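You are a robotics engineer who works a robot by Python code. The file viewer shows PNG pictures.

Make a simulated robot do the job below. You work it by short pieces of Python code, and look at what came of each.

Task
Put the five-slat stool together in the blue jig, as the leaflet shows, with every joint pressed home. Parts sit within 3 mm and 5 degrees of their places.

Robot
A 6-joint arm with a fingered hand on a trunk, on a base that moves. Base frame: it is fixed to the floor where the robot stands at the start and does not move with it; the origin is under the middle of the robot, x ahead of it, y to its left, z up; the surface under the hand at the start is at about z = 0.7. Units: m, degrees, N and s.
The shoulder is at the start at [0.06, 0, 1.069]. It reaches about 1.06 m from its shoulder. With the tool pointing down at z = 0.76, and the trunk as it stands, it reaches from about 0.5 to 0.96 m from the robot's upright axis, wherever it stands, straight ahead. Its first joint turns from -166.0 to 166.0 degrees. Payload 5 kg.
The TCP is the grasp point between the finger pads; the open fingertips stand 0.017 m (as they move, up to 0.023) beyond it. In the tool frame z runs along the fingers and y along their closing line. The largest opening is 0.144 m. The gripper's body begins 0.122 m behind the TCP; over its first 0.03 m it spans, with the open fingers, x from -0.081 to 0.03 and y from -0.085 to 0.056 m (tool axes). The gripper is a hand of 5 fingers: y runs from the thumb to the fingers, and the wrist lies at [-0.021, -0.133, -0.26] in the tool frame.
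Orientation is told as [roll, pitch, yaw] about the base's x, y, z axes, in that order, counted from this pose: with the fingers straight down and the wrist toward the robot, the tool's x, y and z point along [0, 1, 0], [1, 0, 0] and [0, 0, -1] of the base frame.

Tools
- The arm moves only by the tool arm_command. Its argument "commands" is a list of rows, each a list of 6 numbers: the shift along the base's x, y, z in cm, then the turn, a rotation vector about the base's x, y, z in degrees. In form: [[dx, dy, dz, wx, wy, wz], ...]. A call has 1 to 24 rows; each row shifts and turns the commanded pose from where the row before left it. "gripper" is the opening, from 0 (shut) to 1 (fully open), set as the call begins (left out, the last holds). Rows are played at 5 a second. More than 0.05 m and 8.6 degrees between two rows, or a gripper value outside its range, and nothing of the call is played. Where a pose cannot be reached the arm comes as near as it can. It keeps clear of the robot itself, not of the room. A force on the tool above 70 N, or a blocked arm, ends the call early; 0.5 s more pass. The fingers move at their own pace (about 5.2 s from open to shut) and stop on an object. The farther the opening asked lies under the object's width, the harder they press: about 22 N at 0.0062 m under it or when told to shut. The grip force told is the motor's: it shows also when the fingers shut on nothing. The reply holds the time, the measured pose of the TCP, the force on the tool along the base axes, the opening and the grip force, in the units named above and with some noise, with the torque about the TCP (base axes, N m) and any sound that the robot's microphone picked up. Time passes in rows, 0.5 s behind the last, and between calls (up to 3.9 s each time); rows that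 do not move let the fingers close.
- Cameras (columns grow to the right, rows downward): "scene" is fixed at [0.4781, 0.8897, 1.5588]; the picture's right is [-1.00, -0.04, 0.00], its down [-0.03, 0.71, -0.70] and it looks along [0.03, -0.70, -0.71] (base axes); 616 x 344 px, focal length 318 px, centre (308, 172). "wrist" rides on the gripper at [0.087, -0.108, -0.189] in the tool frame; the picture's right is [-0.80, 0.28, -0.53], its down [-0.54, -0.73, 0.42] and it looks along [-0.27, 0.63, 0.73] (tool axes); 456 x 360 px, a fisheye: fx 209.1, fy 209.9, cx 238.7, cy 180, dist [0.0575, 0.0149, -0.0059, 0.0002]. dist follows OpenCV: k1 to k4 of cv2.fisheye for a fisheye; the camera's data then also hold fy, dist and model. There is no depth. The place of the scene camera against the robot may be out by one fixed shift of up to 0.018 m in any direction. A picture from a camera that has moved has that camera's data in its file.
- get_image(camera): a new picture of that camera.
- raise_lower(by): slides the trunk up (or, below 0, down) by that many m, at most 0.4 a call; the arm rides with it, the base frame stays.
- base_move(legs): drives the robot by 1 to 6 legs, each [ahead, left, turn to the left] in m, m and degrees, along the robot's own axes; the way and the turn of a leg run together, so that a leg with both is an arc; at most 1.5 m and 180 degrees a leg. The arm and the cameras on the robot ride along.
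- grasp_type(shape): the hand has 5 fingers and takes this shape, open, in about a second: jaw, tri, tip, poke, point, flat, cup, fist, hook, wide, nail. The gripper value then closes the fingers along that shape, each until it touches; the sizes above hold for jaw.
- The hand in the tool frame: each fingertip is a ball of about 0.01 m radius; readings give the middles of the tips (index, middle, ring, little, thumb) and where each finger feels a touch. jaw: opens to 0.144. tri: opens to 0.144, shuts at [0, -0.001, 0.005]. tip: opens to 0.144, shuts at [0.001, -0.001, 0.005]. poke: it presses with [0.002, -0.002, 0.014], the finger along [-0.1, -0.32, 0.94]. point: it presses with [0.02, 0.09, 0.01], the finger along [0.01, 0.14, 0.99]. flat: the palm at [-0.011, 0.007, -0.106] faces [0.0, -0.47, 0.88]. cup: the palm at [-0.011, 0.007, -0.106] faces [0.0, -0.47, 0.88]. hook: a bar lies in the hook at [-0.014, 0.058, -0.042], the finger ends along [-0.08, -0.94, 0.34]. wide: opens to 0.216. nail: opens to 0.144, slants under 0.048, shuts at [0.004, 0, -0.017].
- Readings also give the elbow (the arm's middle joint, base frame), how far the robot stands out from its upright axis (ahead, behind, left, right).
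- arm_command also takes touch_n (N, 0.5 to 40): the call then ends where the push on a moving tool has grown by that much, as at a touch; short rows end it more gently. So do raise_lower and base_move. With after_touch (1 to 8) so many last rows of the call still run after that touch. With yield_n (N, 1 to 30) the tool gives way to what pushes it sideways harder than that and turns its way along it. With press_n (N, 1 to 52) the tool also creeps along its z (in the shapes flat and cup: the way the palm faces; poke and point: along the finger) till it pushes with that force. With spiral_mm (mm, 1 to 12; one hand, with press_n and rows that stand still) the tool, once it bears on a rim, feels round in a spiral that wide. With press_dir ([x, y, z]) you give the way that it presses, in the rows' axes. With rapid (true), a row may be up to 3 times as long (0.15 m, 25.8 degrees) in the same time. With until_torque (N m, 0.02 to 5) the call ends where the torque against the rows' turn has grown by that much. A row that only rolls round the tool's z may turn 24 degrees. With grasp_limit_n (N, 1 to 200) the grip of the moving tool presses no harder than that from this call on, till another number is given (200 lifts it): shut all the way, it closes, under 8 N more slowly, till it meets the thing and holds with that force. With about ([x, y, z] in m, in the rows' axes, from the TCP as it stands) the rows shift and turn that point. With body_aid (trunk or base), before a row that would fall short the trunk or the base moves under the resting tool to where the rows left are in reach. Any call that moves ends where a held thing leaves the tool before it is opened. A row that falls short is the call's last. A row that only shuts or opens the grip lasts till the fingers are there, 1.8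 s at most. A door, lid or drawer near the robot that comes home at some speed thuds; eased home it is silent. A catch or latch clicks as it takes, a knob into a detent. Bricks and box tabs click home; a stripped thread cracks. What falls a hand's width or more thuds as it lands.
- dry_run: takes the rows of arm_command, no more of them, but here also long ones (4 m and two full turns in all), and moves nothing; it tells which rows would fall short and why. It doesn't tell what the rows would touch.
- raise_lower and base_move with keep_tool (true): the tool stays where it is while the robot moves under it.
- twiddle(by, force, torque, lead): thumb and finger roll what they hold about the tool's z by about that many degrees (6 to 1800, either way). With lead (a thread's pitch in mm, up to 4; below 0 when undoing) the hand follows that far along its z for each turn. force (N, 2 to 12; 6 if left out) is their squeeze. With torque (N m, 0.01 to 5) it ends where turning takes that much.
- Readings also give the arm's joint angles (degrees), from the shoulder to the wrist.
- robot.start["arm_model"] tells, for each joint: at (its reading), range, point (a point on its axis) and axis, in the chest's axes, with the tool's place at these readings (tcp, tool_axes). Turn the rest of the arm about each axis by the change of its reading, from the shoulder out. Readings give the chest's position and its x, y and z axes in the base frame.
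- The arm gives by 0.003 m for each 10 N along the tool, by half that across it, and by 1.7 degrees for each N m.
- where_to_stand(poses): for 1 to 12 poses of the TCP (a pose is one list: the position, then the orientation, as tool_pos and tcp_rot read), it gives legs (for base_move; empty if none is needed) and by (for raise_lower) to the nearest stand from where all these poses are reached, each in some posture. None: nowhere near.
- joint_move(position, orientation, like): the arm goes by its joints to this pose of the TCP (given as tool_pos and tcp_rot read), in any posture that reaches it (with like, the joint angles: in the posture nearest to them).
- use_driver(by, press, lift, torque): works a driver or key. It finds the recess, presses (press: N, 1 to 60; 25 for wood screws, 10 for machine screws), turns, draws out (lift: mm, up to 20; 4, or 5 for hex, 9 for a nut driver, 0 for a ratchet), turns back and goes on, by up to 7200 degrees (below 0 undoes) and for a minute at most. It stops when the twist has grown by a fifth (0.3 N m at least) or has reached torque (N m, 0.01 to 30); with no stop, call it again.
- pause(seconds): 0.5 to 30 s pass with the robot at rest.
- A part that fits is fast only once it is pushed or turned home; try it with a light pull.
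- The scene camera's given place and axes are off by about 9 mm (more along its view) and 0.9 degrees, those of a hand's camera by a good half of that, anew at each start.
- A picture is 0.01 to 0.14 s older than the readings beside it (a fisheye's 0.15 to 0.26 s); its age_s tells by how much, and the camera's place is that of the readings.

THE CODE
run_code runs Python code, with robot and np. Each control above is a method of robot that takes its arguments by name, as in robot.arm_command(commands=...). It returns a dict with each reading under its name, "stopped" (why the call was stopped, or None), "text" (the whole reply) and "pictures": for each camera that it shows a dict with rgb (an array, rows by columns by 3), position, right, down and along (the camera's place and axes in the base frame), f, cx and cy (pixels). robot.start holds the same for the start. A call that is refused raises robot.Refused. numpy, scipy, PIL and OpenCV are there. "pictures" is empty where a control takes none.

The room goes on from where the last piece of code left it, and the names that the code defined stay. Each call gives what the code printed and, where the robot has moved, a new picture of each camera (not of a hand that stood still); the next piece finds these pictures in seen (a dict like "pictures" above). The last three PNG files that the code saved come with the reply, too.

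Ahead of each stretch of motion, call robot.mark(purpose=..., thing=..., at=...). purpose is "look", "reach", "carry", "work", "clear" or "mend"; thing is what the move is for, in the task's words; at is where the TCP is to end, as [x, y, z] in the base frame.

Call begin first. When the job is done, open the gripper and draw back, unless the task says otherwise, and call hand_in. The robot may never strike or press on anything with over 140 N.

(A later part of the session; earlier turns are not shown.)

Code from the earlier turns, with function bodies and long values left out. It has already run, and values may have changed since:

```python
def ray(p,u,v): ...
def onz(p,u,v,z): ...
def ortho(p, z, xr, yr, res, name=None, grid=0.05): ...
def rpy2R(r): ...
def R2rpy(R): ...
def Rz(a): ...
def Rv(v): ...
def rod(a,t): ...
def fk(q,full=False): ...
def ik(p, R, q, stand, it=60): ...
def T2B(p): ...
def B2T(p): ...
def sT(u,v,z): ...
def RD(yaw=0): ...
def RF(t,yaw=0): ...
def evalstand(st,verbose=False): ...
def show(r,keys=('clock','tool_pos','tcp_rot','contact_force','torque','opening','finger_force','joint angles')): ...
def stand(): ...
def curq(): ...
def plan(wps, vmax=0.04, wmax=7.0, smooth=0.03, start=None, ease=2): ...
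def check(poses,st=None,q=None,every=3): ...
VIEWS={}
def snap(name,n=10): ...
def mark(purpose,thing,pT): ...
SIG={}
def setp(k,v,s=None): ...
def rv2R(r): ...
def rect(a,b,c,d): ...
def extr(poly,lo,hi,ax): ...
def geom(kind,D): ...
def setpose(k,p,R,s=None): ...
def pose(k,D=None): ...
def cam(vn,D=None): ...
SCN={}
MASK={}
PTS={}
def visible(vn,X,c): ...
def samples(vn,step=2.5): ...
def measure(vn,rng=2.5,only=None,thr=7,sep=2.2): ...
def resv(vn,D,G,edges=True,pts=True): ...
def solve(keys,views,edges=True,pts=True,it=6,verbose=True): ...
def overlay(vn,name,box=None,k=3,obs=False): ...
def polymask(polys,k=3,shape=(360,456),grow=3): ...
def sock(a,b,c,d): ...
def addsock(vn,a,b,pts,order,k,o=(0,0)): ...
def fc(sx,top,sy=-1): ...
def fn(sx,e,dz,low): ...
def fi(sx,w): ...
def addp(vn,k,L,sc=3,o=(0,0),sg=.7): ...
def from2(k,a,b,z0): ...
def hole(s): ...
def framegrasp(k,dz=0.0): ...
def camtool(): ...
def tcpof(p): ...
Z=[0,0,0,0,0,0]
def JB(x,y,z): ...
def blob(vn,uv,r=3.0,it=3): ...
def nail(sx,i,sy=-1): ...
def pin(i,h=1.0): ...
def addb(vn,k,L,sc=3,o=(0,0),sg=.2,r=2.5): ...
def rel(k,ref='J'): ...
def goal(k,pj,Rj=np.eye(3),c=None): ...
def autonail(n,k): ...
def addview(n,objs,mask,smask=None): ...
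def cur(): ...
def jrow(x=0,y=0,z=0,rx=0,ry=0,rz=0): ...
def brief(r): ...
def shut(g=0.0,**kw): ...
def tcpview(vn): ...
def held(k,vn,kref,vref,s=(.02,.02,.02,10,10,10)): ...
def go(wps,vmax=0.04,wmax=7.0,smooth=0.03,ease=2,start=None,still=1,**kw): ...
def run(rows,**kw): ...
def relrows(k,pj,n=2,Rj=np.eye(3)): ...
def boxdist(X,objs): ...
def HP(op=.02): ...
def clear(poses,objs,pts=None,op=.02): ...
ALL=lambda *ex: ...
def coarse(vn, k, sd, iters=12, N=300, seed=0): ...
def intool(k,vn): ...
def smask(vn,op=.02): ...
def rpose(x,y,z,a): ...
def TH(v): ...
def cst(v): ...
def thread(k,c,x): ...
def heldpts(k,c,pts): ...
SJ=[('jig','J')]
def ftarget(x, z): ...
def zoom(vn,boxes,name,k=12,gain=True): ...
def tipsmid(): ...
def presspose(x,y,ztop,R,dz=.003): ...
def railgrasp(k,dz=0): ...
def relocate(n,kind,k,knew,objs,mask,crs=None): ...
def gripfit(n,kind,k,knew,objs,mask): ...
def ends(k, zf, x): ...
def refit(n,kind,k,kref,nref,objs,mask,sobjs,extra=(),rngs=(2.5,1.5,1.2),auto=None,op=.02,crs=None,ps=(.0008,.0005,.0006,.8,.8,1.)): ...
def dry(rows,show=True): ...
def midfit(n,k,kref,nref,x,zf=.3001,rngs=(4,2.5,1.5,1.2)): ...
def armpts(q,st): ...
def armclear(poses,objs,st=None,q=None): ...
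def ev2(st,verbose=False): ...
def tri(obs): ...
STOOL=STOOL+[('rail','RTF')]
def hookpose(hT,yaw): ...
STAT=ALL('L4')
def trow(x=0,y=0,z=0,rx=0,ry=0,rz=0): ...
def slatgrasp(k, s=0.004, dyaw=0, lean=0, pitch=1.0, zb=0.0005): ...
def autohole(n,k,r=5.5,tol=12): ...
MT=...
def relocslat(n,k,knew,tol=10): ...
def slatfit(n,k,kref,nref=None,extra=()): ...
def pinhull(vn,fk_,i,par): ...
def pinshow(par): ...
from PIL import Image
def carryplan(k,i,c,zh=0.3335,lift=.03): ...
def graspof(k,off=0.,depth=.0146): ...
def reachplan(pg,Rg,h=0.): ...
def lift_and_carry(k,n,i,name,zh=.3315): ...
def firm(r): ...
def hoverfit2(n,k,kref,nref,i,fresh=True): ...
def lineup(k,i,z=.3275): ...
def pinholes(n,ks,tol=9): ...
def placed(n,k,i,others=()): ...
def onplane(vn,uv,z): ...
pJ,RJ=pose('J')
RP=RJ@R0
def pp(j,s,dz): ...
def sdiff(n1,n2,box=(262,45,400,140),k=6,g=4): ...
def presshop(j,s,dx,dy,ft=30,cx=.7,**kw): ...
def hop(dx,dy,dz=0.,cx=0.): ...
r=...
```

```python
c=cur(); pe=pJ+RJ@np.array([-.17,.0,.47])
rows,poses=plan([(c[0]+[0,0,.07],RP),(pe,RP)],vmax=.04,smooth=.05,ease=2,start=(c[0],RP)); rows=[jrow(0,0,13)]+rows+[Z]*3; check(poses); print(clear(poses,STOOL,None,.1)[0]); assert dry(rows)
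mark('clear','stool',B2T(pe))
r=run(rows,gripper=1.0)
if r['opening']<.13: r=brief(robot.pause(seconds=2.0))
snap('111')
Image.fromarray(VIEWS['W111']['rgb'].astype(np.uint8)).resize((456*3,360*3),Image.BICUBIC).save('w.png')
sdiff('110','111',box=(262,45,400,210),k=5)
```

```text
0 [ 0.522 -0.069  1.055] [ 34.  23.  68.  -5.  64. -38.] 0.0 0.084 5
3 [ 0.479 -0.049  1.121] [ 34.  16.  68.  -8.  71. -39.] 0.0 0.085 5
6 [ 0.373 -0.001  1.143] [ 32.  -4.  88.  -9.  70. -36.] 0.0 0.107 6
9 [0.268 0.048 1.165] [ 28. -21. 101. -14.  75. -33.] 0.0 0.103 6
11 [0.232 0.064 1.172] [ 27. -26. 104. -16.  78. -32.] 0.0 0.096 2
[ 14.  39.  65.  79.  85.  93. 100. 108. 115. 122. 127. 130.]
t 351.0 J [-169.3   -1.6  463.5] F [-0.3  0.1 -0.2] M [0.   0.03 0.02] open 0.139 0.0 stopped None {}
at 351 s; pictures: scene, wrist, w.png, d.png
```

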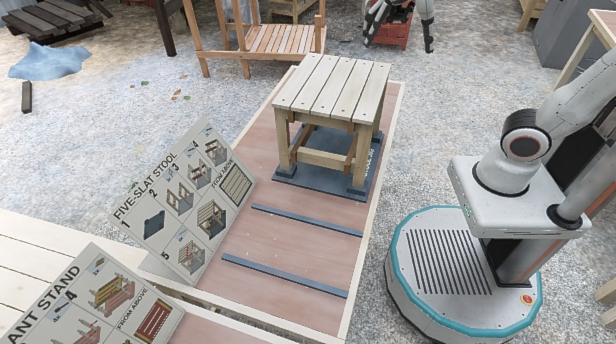

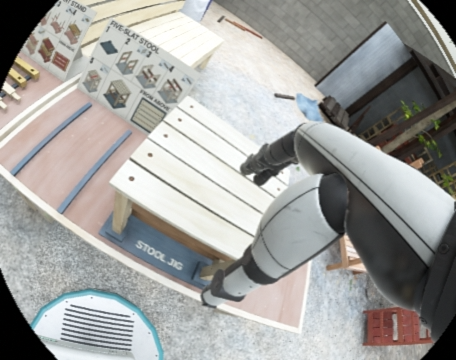

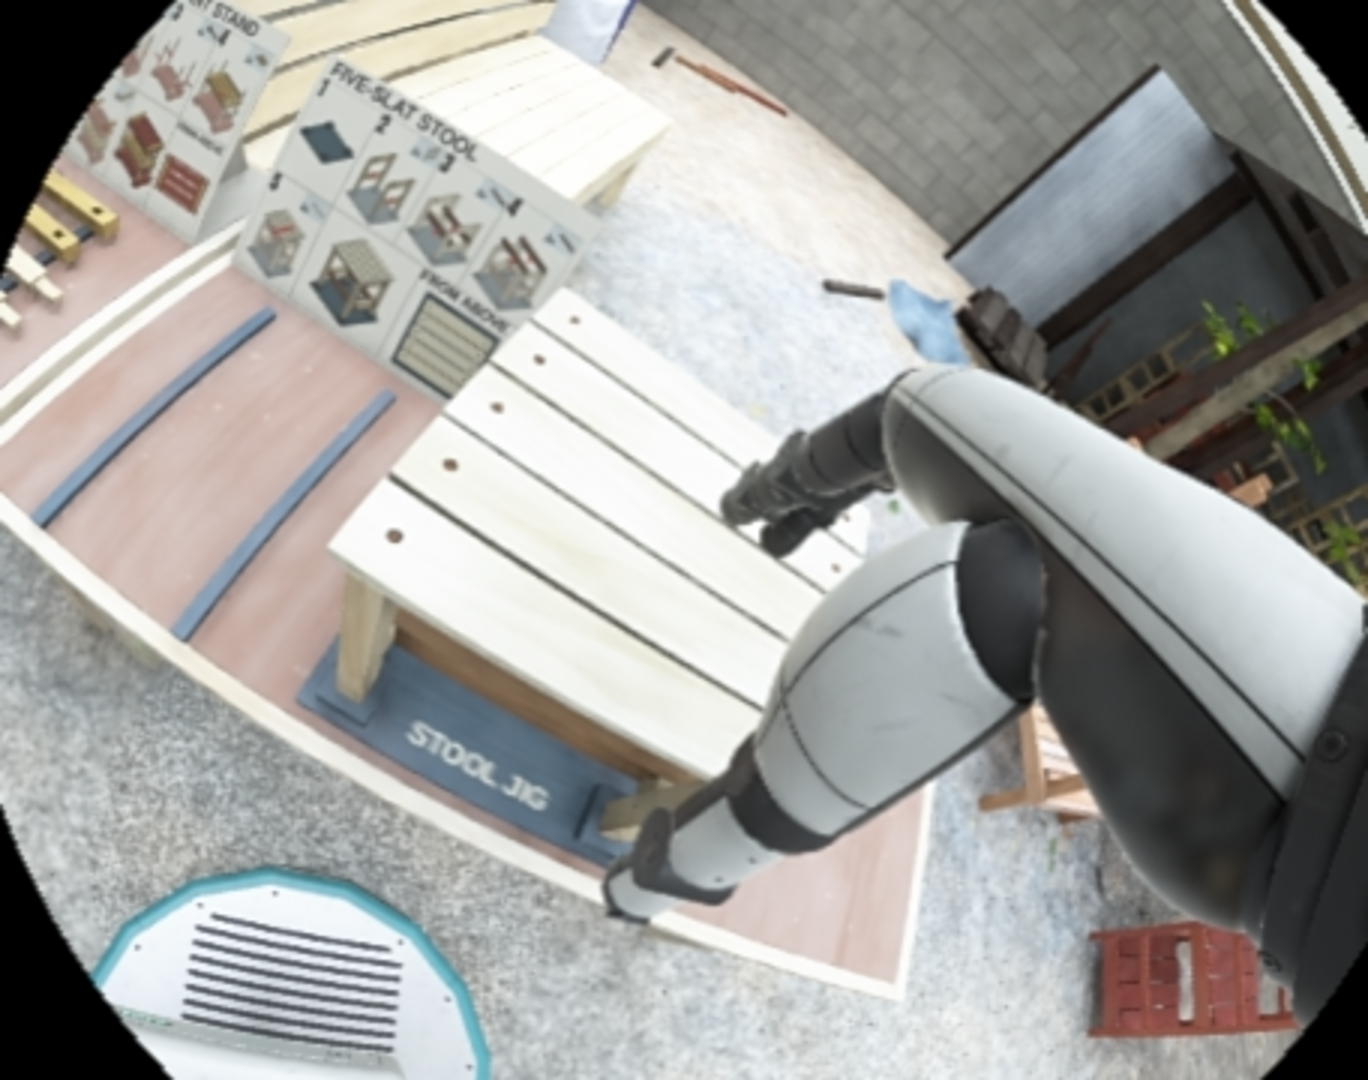

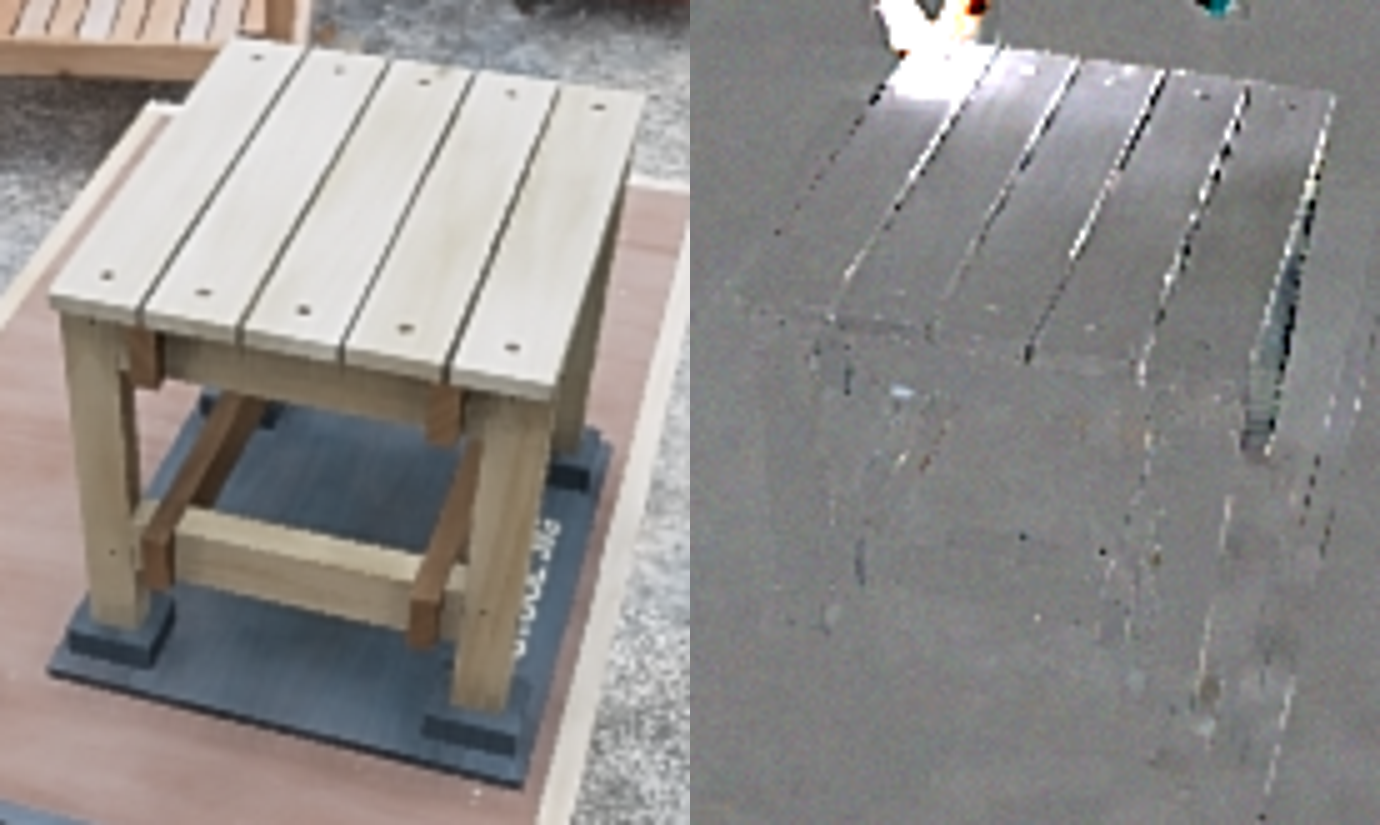

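```python
import cv2
MO=MT.copy().astype(np.uint8)
cv2.fillPoly(MO,[np.array([(198,292),(215,265),(245,242),(285,285),(215,312)]),np.array([(236,170),(258,140),(300,122),(300,170),(260,190)])],1)
n='111'; vn='W111'; addview(n,STAT+STOOL,MO.astype(MT.dtype)); MASK['S111']=smask('S111',.14); SCN['S111']=SJ+STOOL; SIG['n'+vn][:]=[.003]*3+[.5]*3; PTS[vn]=[]
ks=[o[1] for o in STOOL]; before={k:rel(k) for k in ks}
for k in ks:
    p,R=pose(k); setpose(k,p,R,[.0015,.0015,.0015,.5,.5,.5])
print(pinholes(n,['P0','P1','P2','P3'])); solve(['n'+vn],[vn],edges=False,verbose=False); PTS[vn]=[]
for rg in (2,1.5,1.2):
    for v in (vn,'S111'): measure(v,rg)
    solve(ks+['n'+vn],[vn,'S111'],verbose=False)
for k in ks: a,b=rel(k); print(k,np.round(a*1000,1),np.round(b,2),'change',np.round((a-before[k][0])*1000,1))
overlay('S111','o2.png',(262,45,400,210),7); overlay('W111','o.png',(90,85,310,300),5)
sdiff('105','111',box=(262,45,400,210),k=5)
```

```text
4
FA [ -0.  145.8  10.5] [0.14 0.02 0.17] change [-0.2  0.2 -0.1]
FB [   0.1 -145.5   10.6] [ 0.01 -0.01  0.1 ] change [-0.3 -0.2 -0. ]
RLF [91.2  1.4 96.9] [-0.28 -0.12 -0.22] change [0.2 0.  0. ]
RLN [-91.8   0.6  96.6] [-0.06 -0.01  0.1 ] change [-0.8  0.1 -0.3]
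RTN [-91.1  -0.3 266.3] [-0.03  0.   -0.02] change [ 0.1  0.1 -0.1]
RTF [ 91.9  -0.  266.3] [ 0.   -0.    0.02] change [-0.1 -0.  -0. ]
P0 [-121.     0.1  312. ] [-0.13  0.18 -0.08] change [ 0.2  0.  -0.4]
P1 [-60.4  -0.2 312.2] [-0.19  0.29 -0.18] change [ 0.6 -0.2  0. ]
P2 [ -0.6   0.3 312. ] [-0.17  0.64 -0.17] change [-1.1  0.1  0.3]
P3 [ 60.9   0.6 312.1] [-0.2   0.81 -0.19] change [-1.   0.3  0.2]
P4 [122.2   0.5 312.2] [-0.14  1.31 -0.07] change [-0.8  0.3  0.3]
at 351 s; pictures: o2.png, o.png, d.png
```

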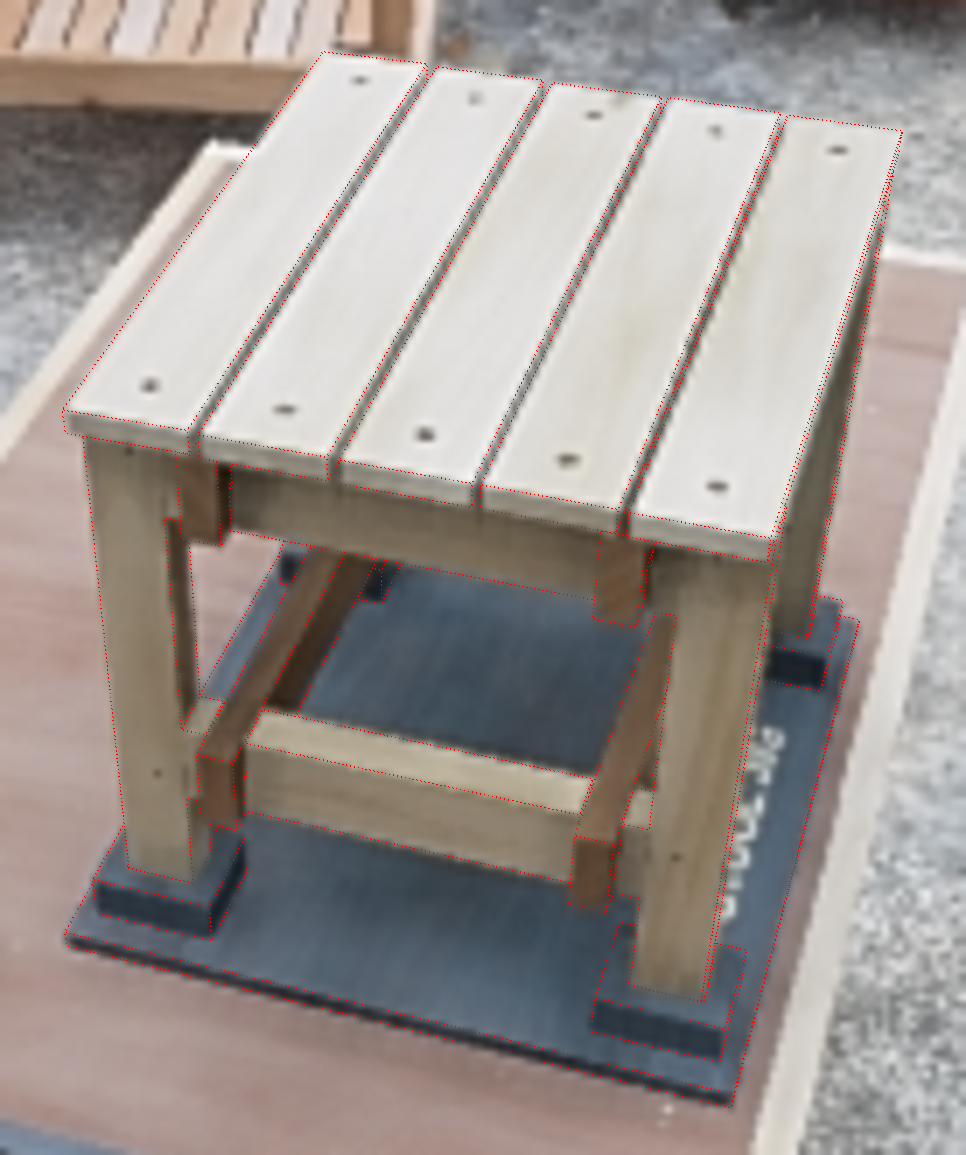

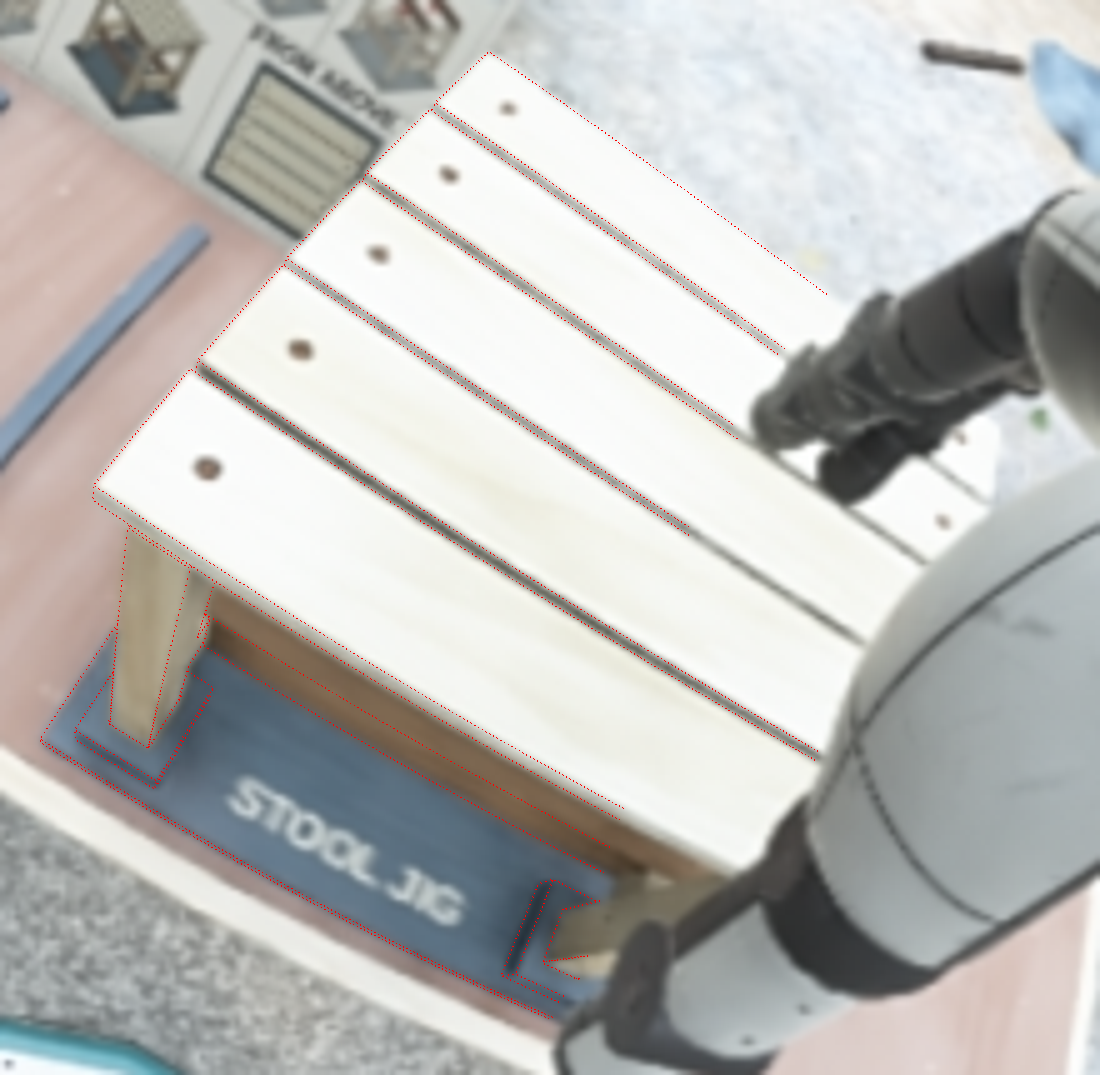

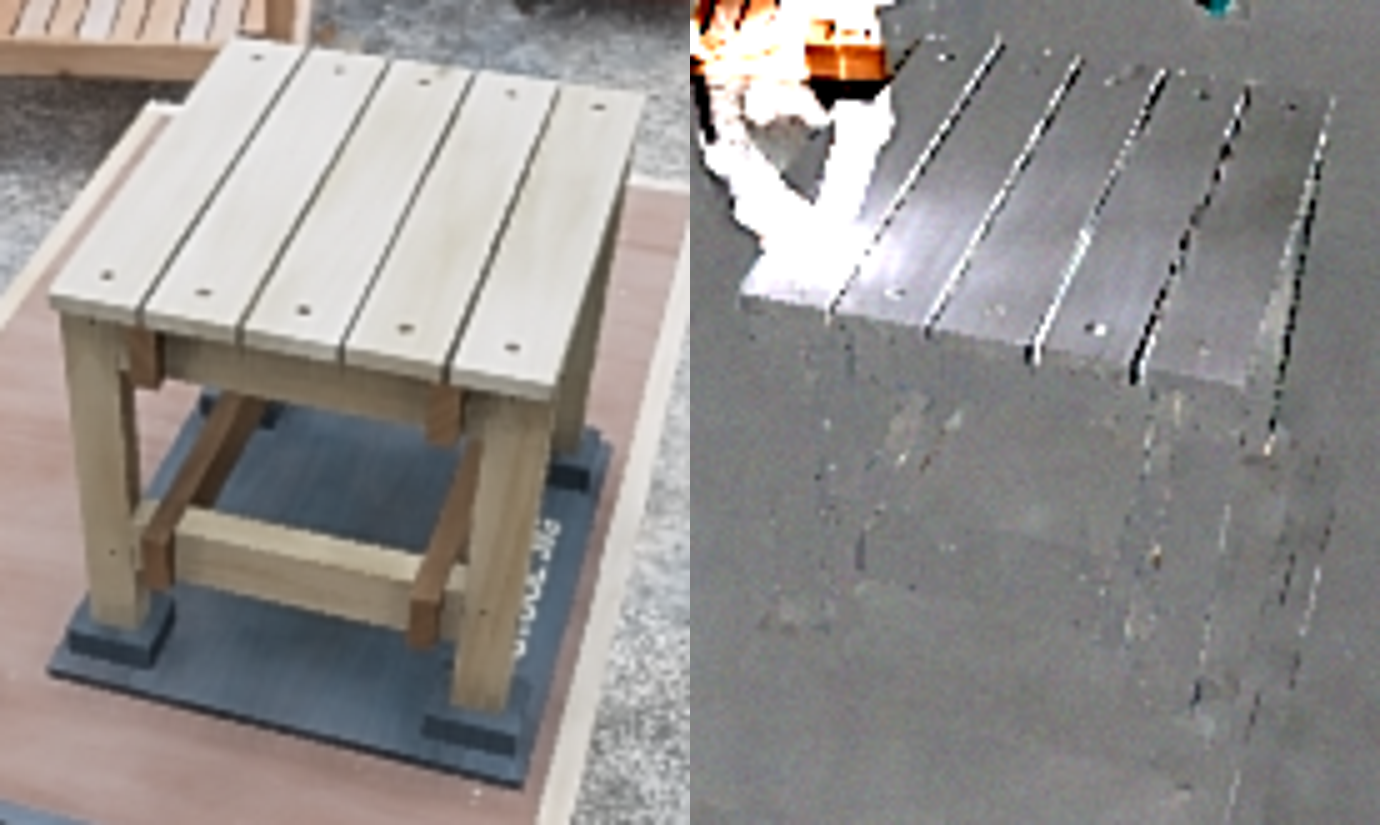

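Request:
hand_in()

```text
Handed in.
```

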